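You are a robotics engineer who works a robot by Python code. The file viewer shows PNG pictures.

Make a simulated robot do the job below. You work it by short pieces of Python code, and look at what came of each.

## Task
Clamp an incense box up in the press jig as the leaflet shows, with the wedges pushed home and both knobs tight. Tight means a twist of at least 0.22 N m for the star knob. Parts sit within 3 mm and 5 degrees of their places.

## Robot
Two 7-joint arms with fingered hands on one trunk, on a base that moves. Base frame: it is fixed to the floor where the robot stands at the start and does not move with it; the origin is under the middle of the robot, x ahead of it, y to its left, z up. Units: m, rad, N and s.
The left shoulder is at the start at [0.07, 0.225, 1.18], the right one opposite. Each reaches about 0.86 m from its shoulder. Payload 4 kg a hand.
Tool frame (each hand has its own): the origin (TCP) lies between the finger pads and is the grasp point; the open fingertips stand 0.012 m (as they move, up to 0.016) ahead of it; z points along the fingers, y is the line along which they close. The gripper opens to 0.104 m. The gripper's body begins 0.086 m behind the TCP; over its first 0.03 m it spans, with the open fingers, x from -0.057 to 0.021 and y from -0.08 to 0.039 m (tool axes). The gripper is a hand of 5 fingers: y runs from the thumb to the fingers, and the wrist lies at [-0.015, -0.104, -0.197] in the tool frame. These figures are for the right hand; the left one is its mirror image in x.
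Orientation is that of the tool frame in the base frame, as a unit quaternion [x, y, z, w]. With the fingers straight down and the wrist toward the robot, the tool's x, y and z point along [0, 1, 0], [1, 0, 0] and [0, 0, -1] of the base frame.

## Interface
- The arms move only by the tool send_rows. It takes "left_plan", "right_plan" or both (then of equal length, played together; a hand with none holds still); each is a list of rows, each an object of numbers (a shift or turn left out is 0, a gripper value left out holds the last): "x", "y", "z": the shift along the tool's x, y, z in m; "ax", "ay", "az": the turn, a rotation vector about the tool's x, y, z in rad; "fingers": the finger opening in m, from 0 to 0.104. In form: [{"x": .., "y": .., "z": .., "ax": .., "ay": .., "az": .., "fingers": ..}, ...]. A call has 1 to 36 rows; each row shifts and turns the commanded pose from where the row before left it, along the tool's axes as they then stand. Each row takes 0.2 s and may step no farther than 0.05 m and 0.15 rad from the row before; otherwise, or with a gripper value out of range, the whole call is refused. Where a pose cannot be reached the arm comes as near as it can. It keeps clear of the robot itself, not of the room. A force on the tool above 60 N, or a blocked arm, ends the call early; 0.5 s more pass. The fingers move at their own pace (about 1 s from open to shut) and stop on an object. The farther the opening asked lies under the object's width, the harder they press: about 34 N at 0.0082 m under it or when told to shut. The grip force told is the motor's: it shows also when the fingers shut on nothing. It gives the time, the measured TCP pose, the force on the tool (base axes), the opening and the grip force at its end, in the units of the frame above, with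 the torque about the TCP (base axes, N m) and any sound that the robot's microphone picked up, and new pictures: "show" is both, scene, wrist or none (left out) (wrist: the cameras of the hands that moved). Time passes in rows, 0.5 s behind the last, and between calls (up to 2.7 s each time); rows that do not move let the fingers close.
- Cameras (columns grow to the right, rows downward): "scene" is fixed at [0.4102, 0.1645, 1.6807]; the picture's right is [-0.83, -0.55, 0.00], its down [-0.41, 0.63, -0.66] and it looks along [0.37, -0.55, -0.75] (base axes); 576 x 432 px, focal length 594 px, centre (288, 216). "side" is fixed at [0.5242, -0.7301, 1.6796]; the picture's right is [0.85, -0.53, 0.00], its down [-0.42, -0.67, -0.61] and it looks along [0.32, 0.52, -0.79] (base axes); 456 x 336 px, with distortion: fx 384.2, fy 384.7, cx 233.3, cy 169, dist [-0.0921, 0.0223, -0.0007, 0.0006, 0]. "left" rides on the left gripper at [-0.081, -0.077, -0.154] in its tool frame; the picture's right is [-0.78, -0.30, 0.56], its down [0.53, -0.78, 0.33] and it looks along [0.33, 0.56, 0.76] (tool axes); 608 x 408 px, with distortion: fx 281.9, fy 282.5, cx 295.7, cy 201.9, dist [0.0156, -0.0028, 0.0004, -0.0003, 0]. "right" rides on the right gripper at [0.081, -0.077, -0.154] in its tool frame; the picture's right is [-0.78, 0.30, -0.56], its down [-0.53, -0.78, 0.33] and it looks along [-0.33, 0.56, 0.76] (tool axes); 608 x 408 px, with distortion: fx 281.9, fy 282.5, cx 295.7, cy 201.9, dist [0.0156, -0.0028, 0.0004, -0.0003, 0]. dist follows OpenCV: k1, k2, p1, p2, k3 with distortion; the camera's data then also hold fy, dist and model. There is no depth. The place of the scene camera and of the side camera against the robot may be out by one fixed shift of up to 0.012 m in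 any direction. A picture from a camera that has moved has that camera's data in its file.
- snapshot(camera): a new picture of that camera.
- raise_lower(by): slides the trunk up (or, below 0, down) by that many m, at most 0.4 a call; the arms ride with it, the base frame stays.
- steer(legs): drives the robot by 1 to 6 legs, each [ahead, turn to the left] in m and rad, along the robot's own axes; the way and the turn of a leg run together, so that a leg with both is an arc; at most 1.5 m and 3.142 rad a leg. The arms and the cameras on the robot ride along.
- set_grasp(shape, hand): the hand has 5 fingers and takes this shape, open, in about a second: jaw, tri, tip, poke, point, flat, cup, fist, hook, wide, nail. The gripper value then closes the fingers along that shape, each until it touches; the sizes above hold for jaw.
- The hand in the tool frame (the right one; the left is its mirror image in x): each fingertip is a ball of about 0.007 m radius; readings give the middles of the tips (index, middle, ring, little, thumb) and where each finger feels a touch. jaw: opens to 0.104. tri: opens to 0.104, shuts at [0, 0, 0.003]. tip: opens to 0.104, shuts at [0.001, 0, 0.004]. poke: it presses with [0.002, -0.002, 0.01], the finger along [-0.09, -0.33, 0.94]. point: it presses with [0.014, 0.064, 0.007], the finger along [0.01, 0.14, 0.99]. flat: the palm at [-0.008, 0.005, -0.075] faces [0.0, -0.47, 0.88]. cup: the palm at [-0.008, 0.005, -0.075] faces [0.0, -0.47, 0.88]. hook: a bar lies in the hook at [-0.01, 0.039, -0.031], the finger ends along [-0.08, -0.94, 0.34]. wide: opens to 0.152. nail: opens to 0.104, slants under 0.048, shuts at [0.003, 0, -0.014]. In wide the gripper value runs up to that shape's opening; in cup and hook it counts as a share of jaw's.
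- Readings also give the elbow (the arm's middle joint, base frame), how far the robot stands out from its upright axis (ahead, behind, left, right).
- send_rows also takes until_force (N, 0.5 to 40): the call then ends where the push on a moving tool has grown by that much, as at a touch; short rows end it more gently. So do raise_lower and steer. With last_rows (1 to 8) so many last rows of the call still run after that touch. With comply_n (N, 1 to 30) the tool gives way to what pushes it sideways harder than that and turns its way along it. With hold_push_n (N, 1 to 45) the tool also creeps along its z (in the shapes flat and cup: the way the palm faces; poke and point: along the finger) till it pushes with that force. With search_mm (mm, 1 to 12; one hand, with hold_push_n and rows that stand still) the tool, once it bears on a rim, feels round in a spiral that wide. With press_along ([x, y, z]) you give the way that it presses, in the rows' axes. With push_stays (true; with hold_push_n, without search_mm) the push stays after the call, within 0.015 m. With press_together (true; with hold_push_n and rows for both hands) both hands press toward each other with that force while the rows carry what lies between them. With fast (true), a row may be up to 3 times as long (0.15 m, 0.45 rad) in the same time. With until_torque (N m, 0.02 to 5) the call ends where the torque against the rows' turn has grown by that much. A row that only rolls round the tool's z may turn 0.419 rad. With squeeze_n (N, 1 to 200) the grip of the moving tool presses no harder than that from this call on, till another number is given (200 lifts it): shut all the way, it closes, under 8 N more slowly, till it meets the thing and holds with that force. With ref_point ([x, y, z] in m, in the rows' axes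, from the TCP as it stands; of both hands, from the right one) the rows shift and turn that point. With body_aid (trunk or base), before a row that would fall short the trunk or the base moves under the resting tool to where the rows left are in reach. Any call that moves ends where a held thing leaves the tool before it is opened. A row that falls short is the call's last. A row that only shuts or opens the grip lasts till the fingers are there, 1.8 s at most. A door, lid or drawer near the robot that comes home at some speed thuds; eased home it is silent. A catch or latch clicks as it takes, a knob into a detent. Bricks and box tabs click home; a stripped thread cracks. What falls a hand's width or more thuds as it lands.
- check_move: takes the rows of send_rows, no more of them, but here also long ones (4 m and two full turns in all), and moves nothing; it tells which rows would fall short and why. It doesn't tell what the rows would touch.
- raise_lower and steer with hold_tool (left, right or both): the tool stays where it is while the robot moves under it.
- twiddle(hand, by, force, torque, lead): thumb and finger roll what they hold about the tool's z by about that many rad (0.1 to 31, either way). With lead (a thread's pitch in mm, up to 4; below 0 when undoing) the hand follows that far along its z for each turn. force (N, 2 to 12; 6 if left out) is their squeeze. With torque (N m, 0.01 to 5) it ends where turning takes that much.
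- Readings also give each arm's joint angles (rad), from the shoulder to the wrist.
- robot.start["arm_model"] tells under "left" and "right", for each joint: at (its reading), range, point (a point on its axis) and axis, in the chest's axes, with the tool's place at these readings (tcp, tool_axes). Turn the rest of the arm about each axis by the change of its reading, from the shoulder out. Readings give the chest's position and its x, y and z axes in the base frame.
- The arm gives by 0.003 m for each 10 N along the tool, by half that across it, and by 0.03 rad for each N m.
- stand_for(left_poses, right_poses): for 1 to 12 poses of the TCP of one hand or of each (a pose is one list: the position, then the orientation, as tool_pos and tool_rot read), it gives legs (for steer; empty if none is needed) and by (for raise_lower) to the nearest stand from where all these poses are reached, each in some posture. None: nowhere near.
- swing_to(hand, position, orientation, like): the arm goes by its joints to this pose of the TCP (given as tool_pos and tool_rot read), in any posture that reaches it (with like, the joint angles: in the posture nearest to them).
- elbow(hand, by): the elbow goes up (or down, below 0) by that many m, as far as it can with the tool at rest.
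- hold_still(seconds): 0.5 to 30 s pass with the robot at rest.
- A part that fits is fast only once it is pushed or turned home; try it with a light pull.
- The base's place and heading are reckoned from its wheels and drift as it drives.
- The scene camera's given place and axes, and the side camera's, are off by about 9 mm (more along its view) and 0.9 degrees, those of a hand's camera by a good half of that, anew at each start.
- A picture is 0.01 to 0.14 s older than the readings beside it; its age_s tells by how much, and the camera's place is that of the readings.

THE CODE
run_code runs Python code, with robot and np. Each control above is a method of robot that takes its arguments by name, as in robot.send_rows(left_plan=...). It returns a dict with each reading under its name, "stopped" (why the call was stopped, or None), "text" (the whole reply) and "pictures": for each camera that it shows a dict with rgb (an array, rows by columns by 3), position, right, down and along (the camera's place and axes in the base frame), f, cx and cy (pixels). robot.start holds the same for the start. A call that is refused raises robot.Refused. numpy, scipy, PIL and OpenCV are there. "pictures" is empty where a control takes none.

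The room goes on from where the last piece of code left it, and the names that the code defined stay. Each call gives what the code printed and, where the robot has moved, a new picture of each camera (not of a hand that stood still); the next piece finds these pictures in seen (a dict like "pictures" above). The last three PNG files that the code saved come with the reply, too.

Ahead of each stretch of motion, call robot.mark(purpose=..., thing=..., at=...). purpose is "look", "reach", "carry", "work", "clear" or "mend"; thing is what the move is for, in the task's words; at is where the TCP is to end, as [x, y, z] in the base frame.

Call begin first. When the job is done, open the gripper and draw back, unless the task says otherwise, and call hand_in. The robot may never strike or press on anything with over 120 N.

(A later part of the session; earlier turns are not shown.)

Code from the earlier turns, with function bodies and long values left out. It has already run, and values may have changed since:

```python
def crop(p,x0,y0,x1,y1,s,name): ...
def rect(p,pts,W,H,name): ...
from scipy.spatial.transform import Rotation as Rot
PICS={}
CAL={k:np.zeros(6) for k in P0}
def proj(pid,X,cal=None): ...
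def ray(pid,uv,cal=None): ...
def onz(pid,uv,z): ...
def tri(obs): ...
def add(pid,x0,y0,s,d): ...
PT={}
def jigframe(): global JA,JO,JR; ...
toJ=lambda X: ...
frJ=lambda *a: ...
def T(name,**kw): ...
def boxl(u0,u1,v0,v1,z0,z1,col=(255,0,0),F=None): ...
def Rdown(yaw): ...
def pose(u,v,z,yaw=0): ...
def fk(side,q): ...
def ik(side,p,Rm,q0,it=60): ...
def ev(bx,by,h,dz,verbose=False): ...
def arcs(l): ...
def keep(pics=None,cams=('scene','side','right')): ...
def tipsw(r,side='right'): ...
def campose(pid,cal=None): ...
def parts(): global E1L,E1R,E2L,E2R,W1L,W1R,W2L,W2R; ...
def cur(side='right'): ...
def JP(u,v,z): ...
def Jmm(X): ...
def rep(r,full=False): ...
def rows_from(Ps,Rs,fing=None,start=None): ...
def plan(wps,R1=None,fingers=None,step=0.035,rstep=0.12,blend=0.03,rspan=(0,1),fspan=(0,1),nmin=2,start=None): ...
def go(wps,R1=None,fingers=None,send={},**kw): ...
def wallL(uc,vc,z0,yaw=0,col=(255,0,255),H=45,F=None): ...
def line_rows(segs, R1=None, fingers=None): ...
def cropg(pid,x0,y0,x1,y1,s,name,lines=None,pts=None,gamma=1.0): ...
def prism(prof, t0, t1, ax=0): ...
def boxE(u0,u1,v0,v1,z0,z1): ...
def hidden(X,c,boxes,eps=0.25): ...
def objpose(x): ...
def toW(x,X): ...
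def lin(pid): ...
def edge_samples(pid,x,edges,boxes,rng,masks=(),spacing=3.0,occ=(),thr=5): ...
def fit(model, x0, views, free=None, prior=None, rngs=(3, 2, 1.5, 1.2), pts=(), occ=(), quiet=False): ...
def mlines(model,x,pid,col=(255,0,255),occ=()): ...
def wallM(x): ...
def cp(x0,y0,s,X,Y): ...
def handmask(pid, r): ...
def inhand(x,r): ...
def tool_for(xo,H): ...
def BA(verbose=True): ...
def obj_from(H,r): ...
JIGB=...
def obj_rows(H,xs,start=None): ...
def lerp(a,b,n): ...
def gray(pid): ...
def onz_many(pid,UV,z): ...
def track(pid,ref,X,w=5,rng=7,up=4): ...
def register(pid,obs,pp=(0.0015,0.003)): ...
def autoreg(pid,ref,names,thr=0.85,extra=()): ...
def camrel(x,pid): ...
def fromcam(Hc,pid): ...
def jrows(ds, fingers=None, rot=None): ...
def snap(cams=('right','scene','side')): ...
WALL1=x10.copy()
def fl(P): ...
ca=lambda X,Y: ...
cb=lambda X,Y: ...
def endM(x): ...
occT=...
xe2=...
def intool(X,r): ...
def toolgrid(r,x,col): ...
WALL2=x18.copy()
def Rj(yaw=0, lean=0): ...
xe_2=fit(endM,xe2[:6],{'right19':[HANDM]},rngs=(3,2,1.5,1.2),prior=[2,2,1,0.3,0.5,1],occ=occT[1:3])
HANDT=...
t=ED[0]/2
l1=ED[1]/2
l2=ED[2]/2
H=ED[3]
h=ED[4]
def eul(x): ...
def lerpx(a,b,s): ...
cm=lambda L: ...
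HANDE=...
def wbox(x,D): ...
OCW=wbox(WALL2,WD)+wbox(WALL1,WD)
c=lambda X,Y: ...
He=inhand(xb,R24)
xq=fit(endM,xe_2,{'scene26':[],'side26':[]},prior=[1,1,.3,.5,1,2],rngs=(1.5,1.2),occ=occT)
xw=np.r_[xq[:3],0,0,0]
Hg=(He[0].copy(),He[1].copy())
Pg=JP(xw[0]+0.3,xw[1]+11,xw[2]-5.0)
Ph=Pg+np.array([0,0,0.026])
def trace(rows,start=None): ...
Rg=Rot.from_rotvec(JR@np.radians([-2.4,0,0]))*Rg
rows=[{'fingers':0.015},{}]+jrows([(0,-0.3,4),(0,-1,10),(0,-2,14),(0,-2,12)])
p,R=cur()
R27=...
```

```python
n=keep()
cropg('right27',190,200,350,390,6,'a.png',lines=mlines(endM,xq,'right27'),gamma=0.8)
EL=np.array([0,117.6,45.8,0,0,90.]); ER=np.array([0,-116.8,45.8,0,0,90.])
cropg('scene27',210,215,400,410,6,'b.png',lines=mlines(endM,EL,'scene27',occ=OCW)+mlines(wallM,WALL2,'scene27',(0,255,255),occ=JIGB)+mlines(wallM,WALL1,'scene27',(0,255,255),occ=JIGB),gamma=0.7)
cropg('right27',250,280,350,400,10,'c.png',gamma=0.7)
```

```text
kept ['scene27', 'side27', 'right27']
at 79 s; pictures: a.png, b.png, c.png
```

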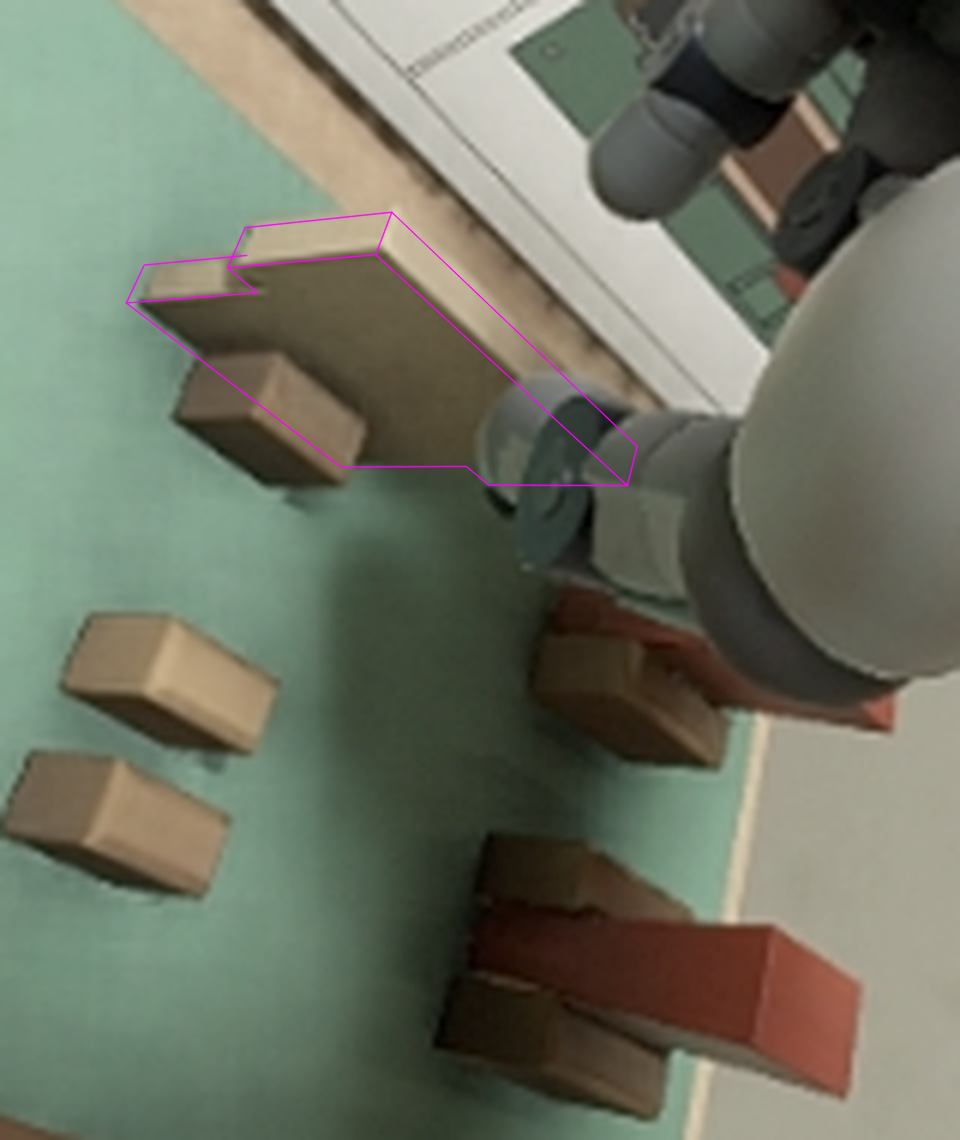

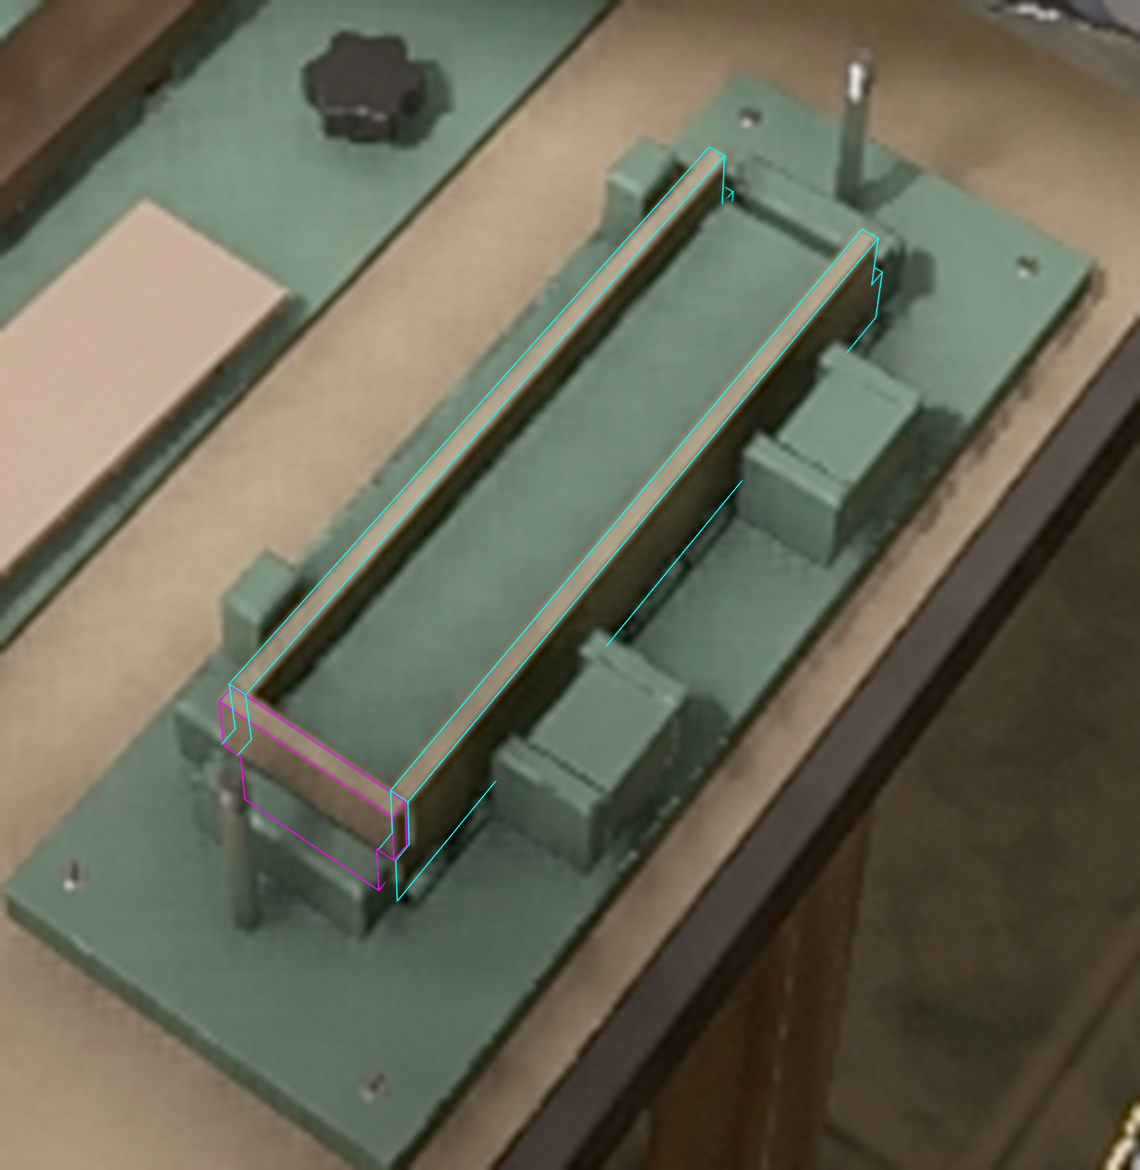

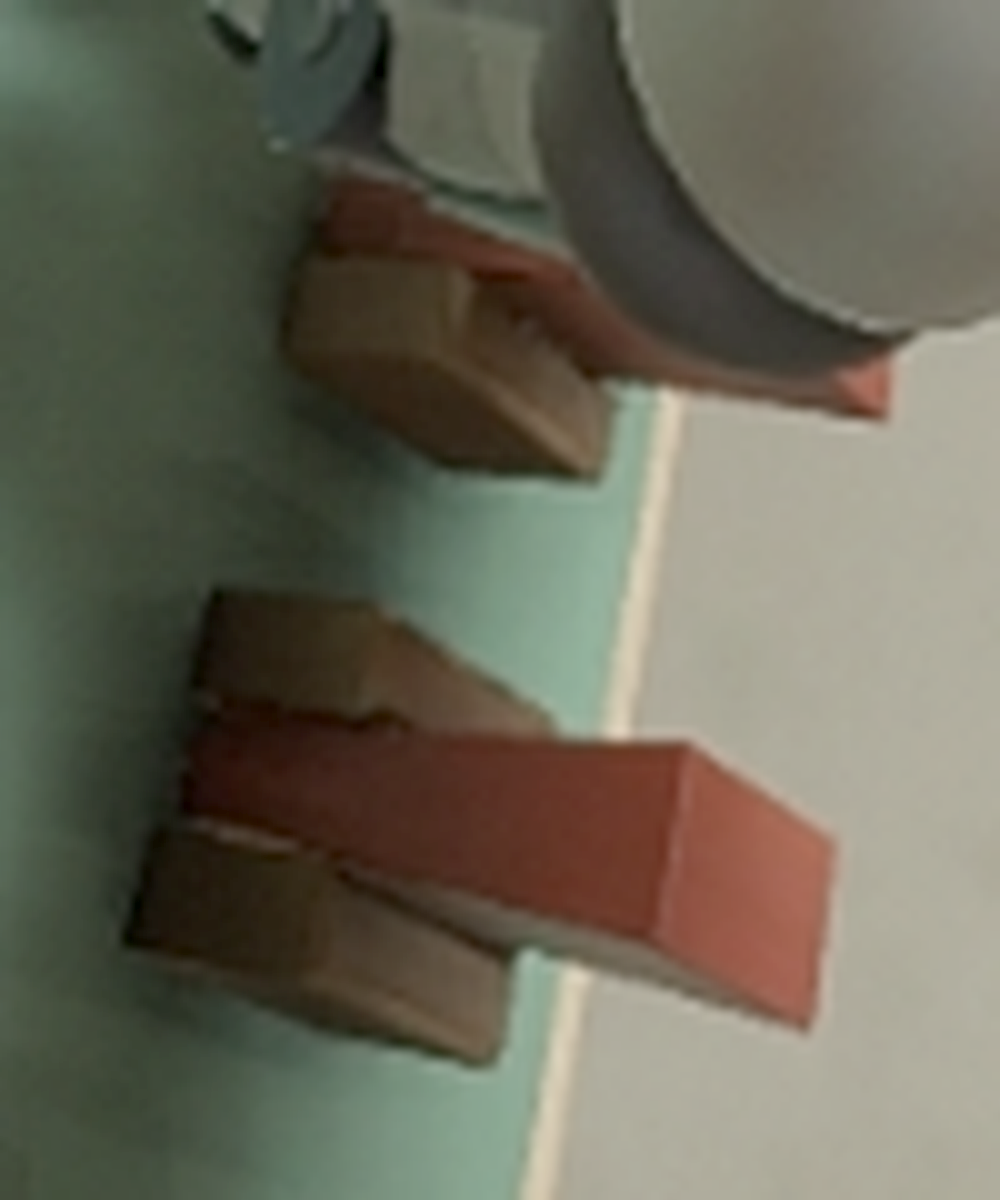

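```python
def tcpcam(pid,r,cal=False):
    Rt=Rot.from_quat(r['right_tool_rot']).as_matrix(); p=np.array(PICS[pid][1]['position'])
    if cal and pid in CAL: p=p+campose(pid)[0]-campose(pid,{k:v for k,v in CAL.items() if k!=pid})[0]
    return p-Rt@np.array([0.081,-0.077,-0.154])
xr=fit(endM,xq,{'right27':HANDT if isinstance(HANDT[0][0],(list,tuple,np.ndarray)) else [HANDT]},free=[0,1,4],prior=[1,1,.3,.5,1,2],rngs=(2,1.5,1.2),occ=occT)
tc=Jmm(tcpcam('right27',R27)); print(tc,Jmm(cur()[0]))
d=np.array([xr[0]-0.2,xr[1]+11,xr[2]-5.0])-tc; print(d)
rows=jrows([d*0.25+[d[0]*0.5,d[1]*0.5,0],[d[0]*0.25,d[1]*0.25,d[2]*0.35],[0,0,d[2]*0.27],[0,0,d[2]*0.13]])+[{'fingers':0.0}]
R28=rep(robot.send_rows(right_plan=rows,squeeze_n=6))
```

```text
fit [335.43 -85.79  35.49  -0.13  -0.22  -0.11] 
   sd [0.09 0.19 0.22] {'right27': 51} med res px 0.12
[336.5622 -73.3653  56.7904] [335.1823 -72.8221  56.5625]
[ -1.3338  -1.4252 -26.2965]
t 81.5 stopped: None | TCP(J) [334.9 -74.1  29.3] rot(J)deg [-23.82  -5.27  -0.63] F(J) [ 0.4 -0.2 -0.4] T [-0.02   0.009  0.   ] open 0.0034 gripF 5.9
    right_fingertips: [[0.0011, 0.0085, 0.004], [-0.0077, -0.0036, -0.0482], [-0.025, -0.0073, -0.0573], [-0.0359, -0.0082, -0.0633], [0.0005, -0.0075, 0.0029]]
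    right_touch: [[0.001, 0.0042, 0.0027], -, -, -, [0.0004, -0.0013, 0.0025]]
    right_joint angles: [0.49, 0.634, -0.41, 1.073, 0.049, -0.864, 0.445]
    right_elbow: [0.6291, -0.3973, 1.0618]
    right joints allow a turn about the tool's z of: [1.222, -1.222]
    trunk travel left (down, up): [-0.789, 0.151]
at 81 s; pictures: scene, right, side
```

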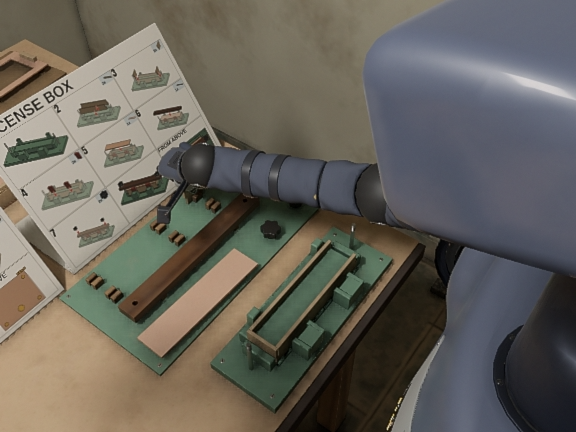

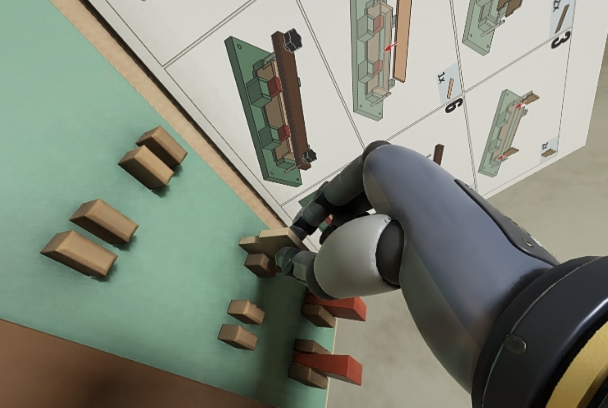

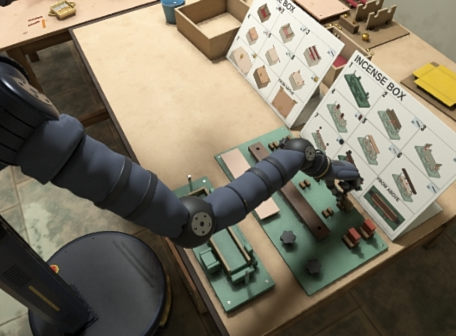

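```python
n=keep()
xr2=fit(endM,xr,{'right28':HANDE},free=[0,1,3,4,5],prior=[1,1,.3,1,2,2],rngs=(2,1.5,1.2),occ=occT)
cropg('right28',190,170,330,310,9,'a.png',lines=mlines(endM,xr2,'right28',occ=occT),gamma=0.8)
Rt=Rot.from_quat(R28['right_tool_rot']).as_matrix()
def inhand_cam(x,pid,r):
    t_,R_=objpose(x); Rt=Rot.from_quat(r['right_tool_rot']).as_matrix(); return Rt.T@(t_-tcpcam(pid,r,True)),Rt.T@R_
He2=inhand_cam(xr2,'right28',R28); print(He2[0]*1000, He[0]*1000)
xh=np.array([0,-117.0,98,0,0,90.])
Ph,Rh=tool_for(xh,He2); print(Jmm(Ph))
p,R=cur()
Pz=p+np.array([0,0,0.022])
rows=jrows([(0,0,3),(0,0,7),(0,0,12)])
rows+=plan([p+np.array([0,0,0.07]),JP(150,-116,112),JP(40,-116.5,104),Ph],Rh,step=0.036,rstep=0.125,blend=0.035,rspan=(0.12,0.85),start=(Pz,R))
print(len(rows),robot.check_move(right_plan=rows)['text'][:300])
for p_,R_ in trace(rows): print(np.round(Jmm(p_)),round(np.degrees((R_*R.inv()).magnitude())),end='; ')
```

```text
kept ['scene28', 'side28', 'right28']
fit [334.58 -85.8   35.49  -2.86   0.05  -1.19] 
   sd [0.22 0.24 0.57 0.3  1.02] {'right28': 28} med res px 0.12
[-11.8716   2.2325  -0.1284] [-14.0939   0.9955  -0.8296]
[ -10.9906 -119.0839   93.4393]
28 every row is in reach
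right fingertips at the last pose, as now bent (base frame): [[0.701, -0.432, 0.89], [0.69, -0.449, 0.941], [0.703, -0.454, 0.954], [0.711, -0.456, 0.965], [0.701, -0.448, 0.89]]
[335. -74.  32.] 0; [335. -74.  39.] 0; [335. -74.  51.] 0; [335. -74.  53.] 0; [335. -74.  57.] 0; [335. -74.  65.] 0; [334. -74.  75.] 1; [329. -75.  87.] 3; [317. -78.  98.] 6; [299. -82. 102.] 10; [278. -87. 103.] 16; [257. -92. 105.] 23; [235. -97. 106.] 30; [ 213. -102.  108.] 38; [ 192. -107.  109.] 45; [ 170. -111.  110.] 52; [ 148. -114.  111.] 59; [ 126. -116.  110.] 66; [ 104. -116.  109.] 73; [  82. -116.  107.] 79; [  60. -116.  105.] 84; [  41. -117.  103.] 88; [  25. -117.  101.] 90; [  12. -118.   98.] 91; [   2. -118.   96.] 91; [  -5. -119.   95.] 91; [ -10. -119.   94.] 91; [ -11. -119.   93.] 91;
at 81 s; pictures: scene, side, a.png
```

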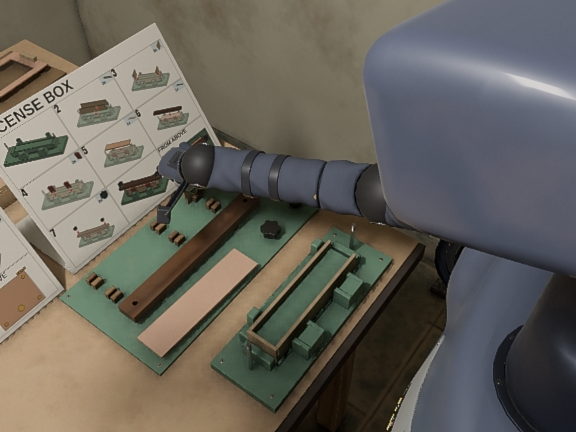

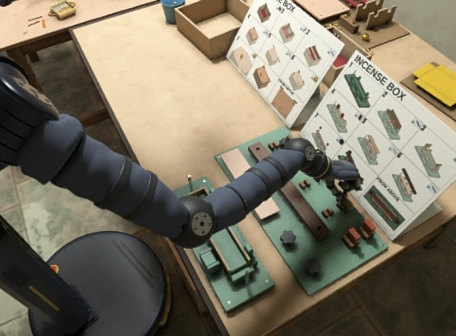

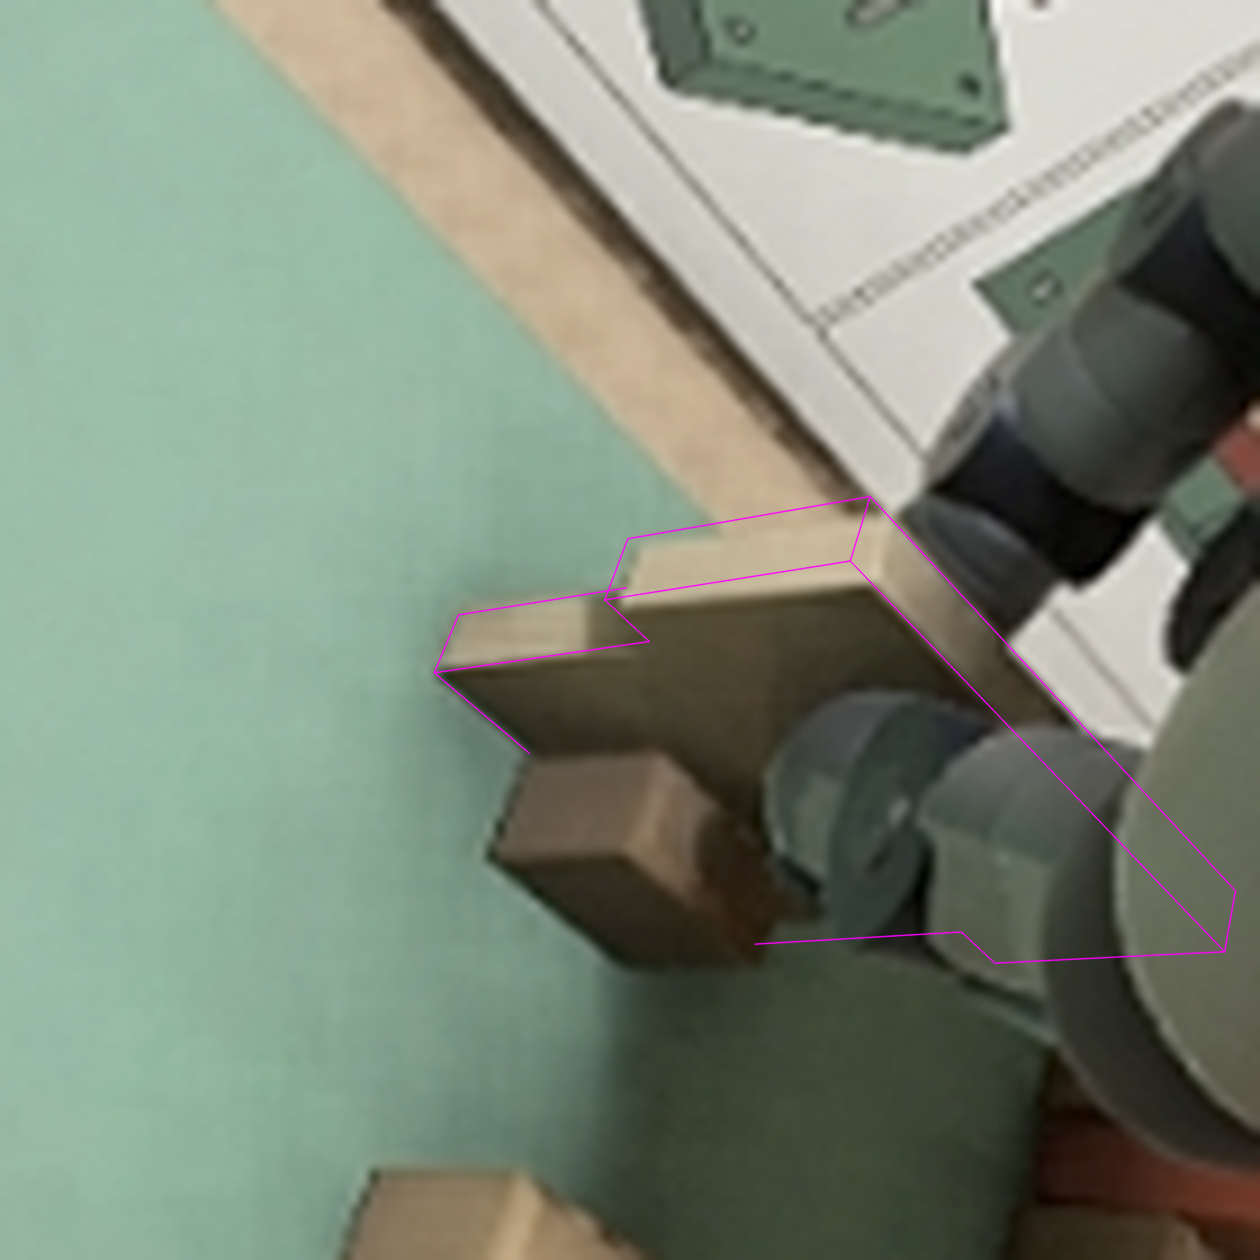

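```python
c=lambda X,Y: cp(190,170,9,X,Y)
pts=[('right28',(t,l1,0),c(893,515)),('right28',(-t,l1,0),c(872,585)),('right28',(t,l1,-h),c(643,548)),('right28',(-t,l1,-h),c(620,610)),('right28',(t,l2,-H),c(460,612)),('right28',(-t,l2,-H),c(440,672)),('right28',(-t,l2,-h),c(660,652))]
xr2=fit(endM,np.r_[xq[0]+.5,xq[1],35.5,0,0,0],{},prior=[.7,.7,.5,.5,2,2],rngs=(0,),pts=pts)
cropg('right28',190,170,330,310,9,'a.png',lines=mlines(endM,xr2,'right28',occ=occT),gamma=0.8)
He2=inhand_cam(xr2,'right28',R28); print(He2[0]*1000, He[0]*1000)
He2=(np.array([He2[0][0],0.0013,He2[0][2]]),He2[1])
Ph,Rh=tool_for(xh,He2); print(Jmm(Ph))
p,R=cur()
Pz=p+np.array([0,0,0.016])
rows=jrows([(0,0,2),(0,0,6),(0,0,8)])
rr=plan([p+np.array([0,0,0.07]),JP(150,-116,114),JP(30,-117,108),Ph],Rh,step=0.036,rstep=0.125,blend=0.035,rspan=(0.12,0.85),start=(Pz,R))
tr=trace(rr,(Pz,R))[1:]
rows+=rows_from([a for a,b in tr],[b for a,b in tr],None,(Pz,R))
print(len(rows),robot.check_move(right_plan=rows)['text'][:100])
robot.mark(purpose='carry',thing='second end wall',at=[float(v) for v in tool_for(ER,He2)[0]])
R29=rep(robot.send_rows(right_plan=rows))
```

```text
fit [334.35 -86.7   36.07  -0.31  -0.56   1.22] 
   sd [0.53 0.4  0.38 0.31 0.37 1.07] {} med res px 0.17
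[-12.9281   2.0421  -0.3132] [-14.0939   0.9955  -0.8296]
[ -11.736  -117.6907   92.4581]
27 every row is in reach
right fingertips at the last pose, as now bent (base frame): [[0.701, -0.431, 
t 87.4 stopped: None | TCP(J) [ -12.6 -117.9   94.7] rot(J)deg [-14.72 -21.91  86.69] F(J) [-0.5  1.   0.7] T [-0.    0.01  0.02] open 0.0018 gripF 6.0
    right_fingertips: [[0.0011, 0.0085, 0.004], [-0.0081, -0.0023, -0.0578], [-0.0249, -0.0053, -0.0656], [-0.0375, -0.006, -0.0702], [0.0005, -0.0075, 0.0029]]
    right_touch: [[0.0015, 0.0045, 0.0039], -, -, -, [0.0, -0.0016, 0.0035]]
    right_joint angles: [0.11, 1.819, -1.318, 1.815, 0.454, 0.627, -0.119]
    right_elbow: [0.5184, -0.561, 1.3615]
    right joints allow a turn about the tool's z of: [2.443, -1.92]
    trunk travel left (down, up): [-0.789, 0.151]
at 87 s; pictures: scene, right, side, a.png
```

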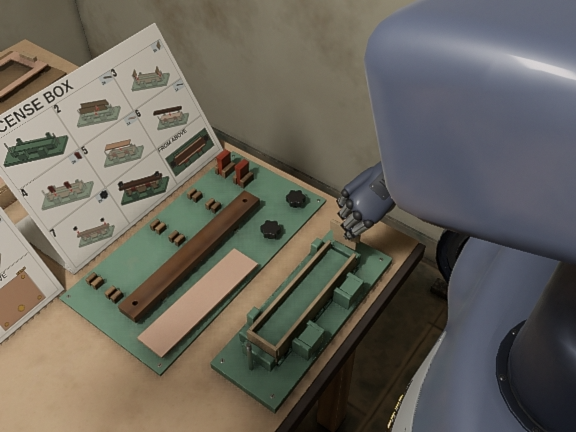

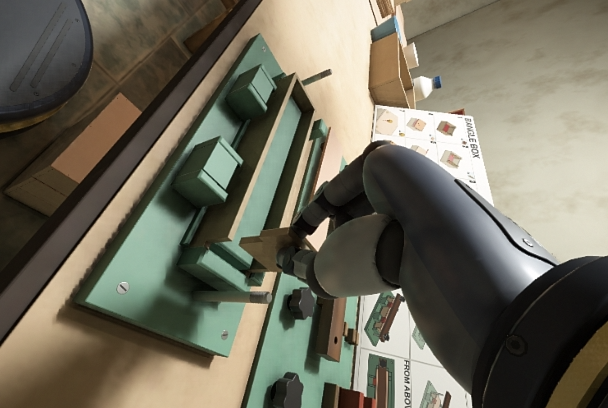

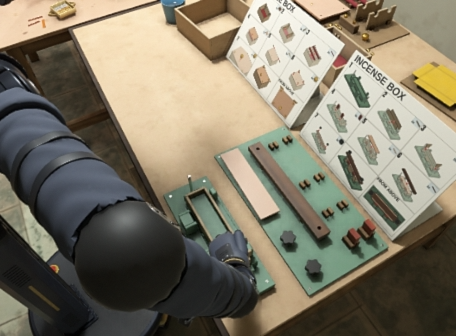

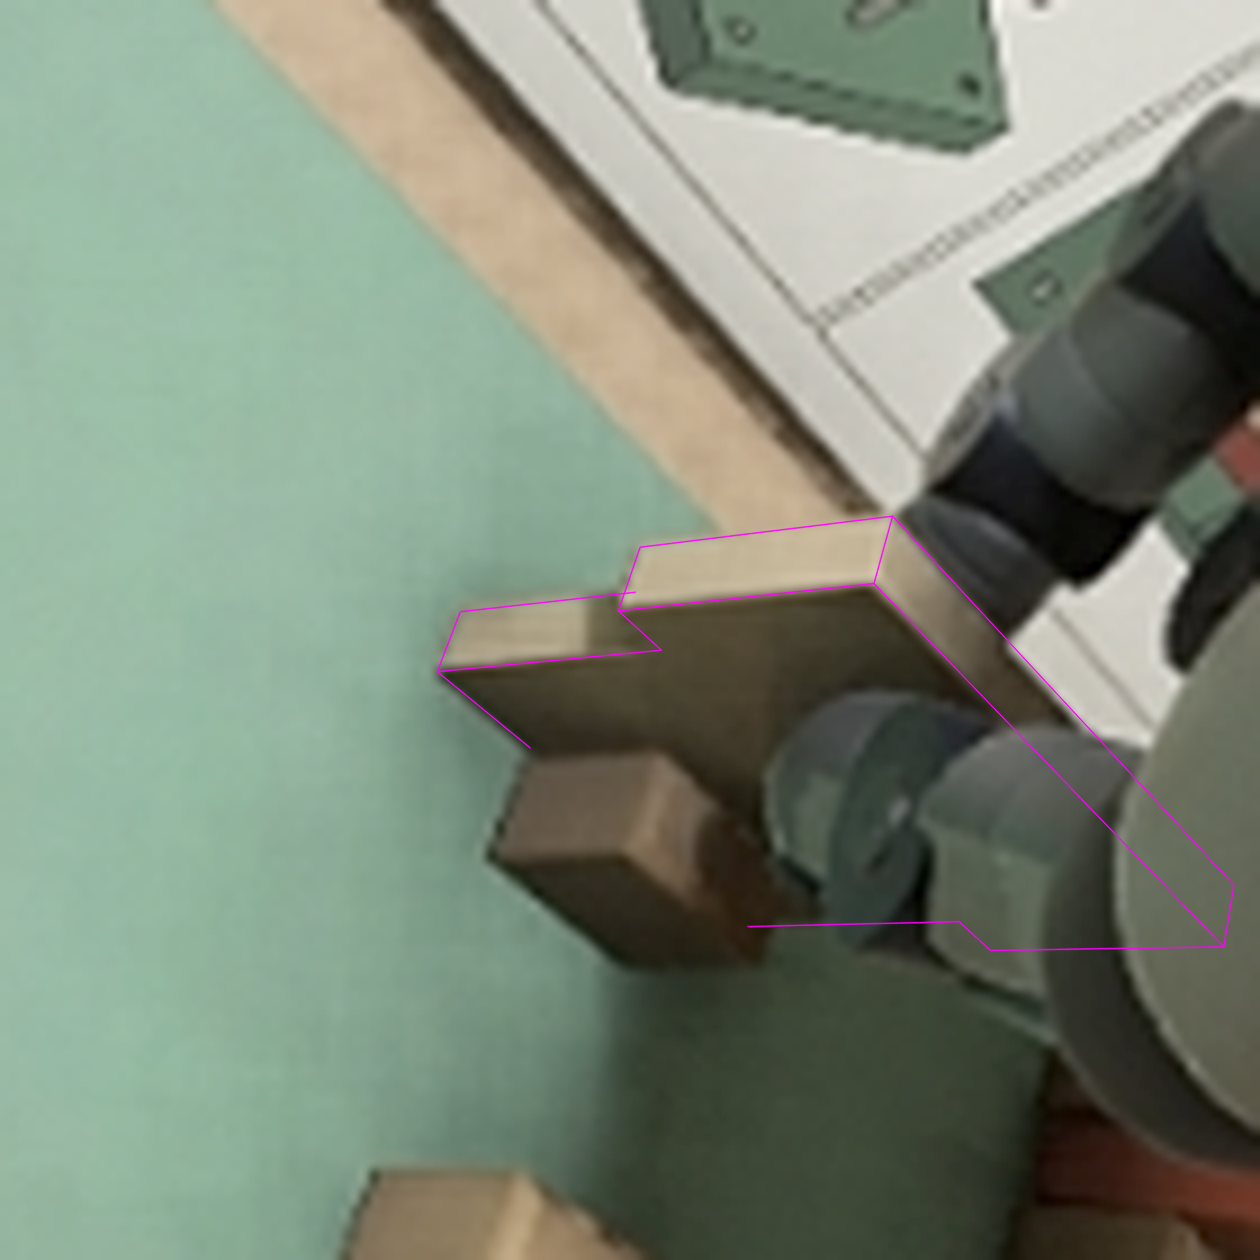

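```python
n=keep()
xp=obj_from(He2,R29)
names=['J2','J3','J4','SL','SR','BLL','BLR','BRL','BRR','K1','K2','HR']
cropg('right29',100,170,330,350,6,'a.png',pts=[PT[k] for k in names],lines=mlines(wallM,WALL2,'right29',(0,255,255),occ=JIGB),gamma=0.7)
cropg('right29',190,190,330,320,9,'b.png',gamma=0.7)
cropg('scene29',310,205,370,265,16,'c.png',lines=mlines(endM,xp,'scene29'),gamma=0.7)
```

```text
kept ['scene29', 'side29', 'right29']
at 87 s; pictures: a.png, b.png, c.png
```

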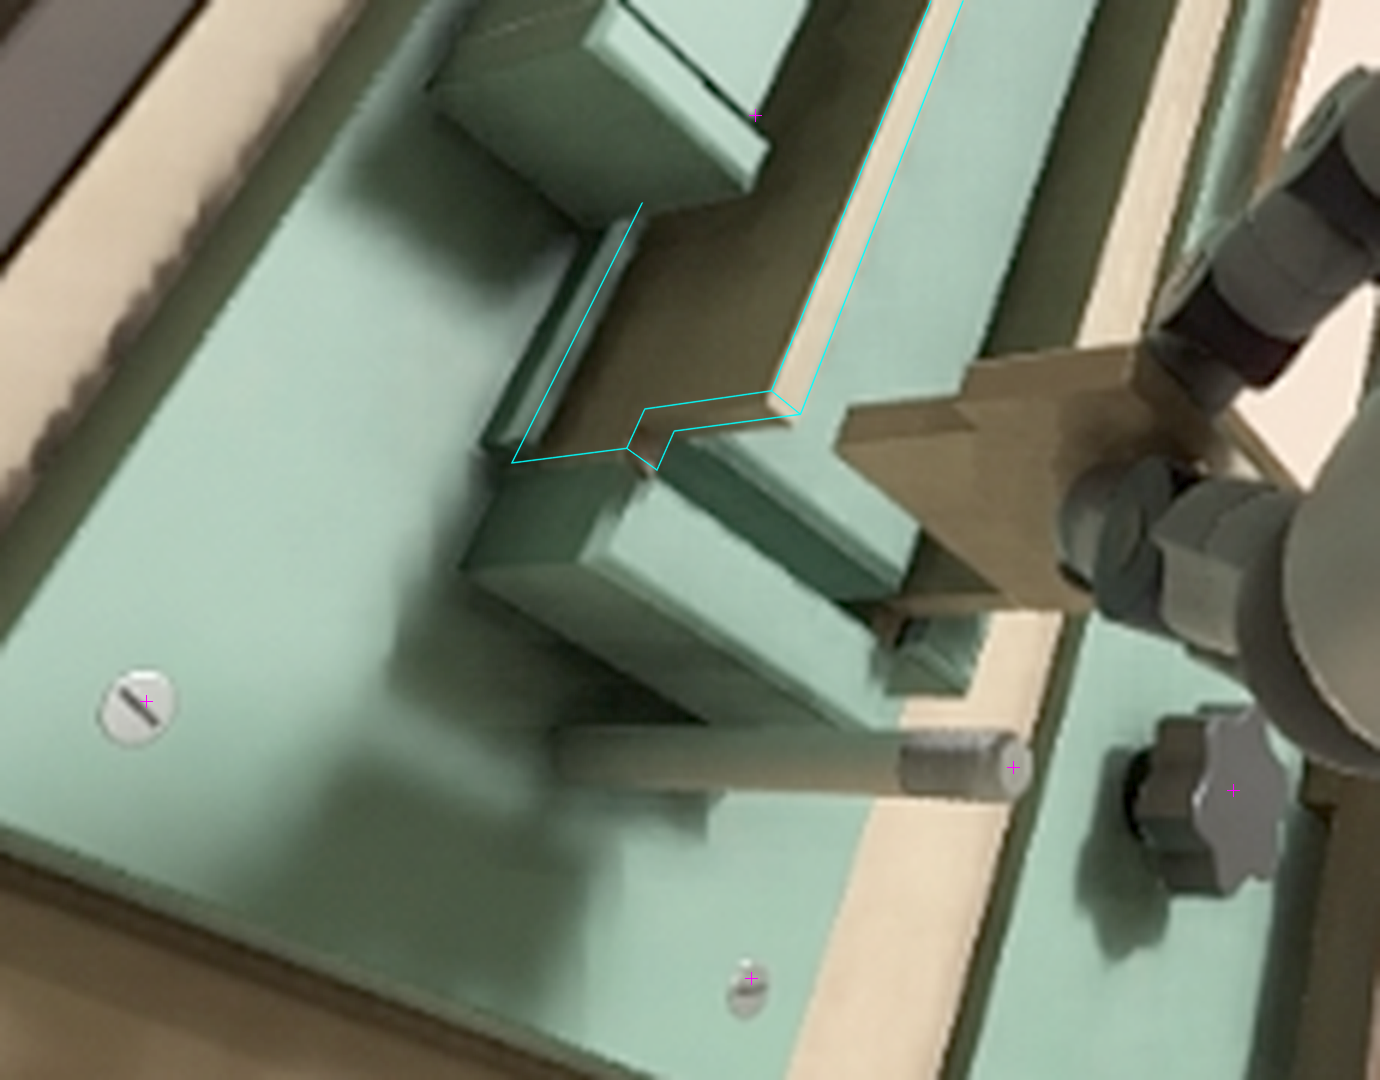

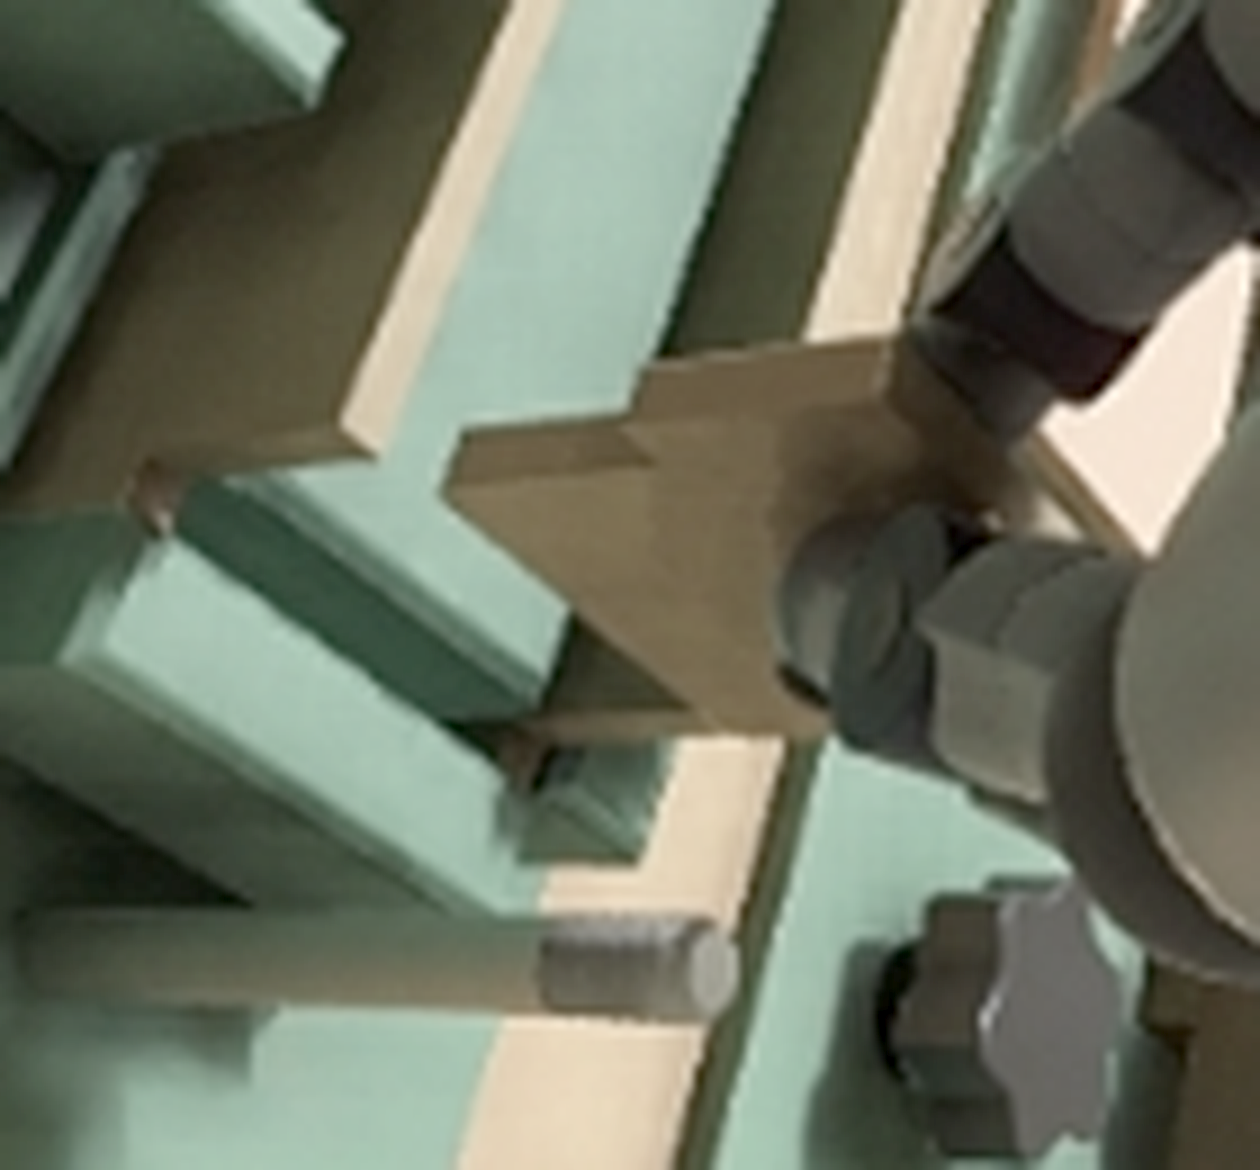

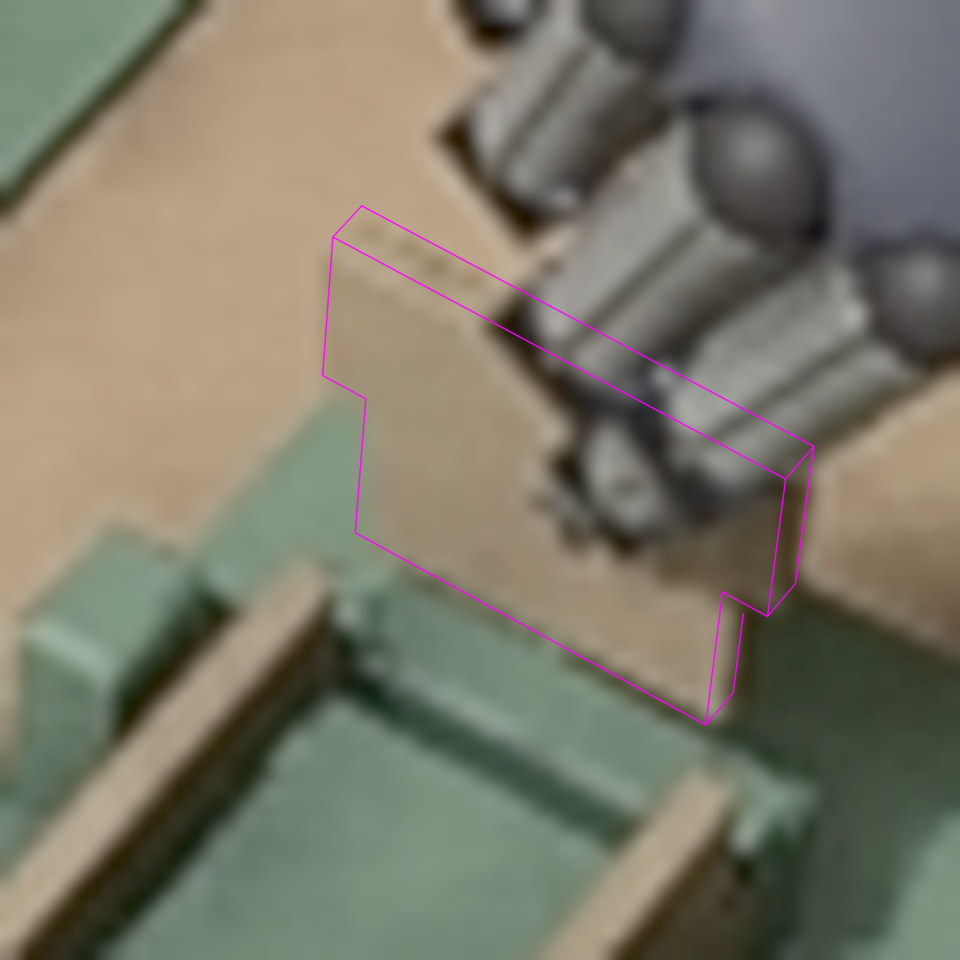

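```python
add('right29',100,170,6,{'J4':(137,707),'J3':(748,988),'SR':(1014,765)})
cropg('right29',160,25,345,205,7,'a.png',pts=[PT[k] for k in names],gamma=0.7)
cropg('right29',250,280,380,408,9,'b.png',pts=[PT[k] for k in names],gamma=0.6)
```

```text
at 87 s; pictures: a.png, b.png
```

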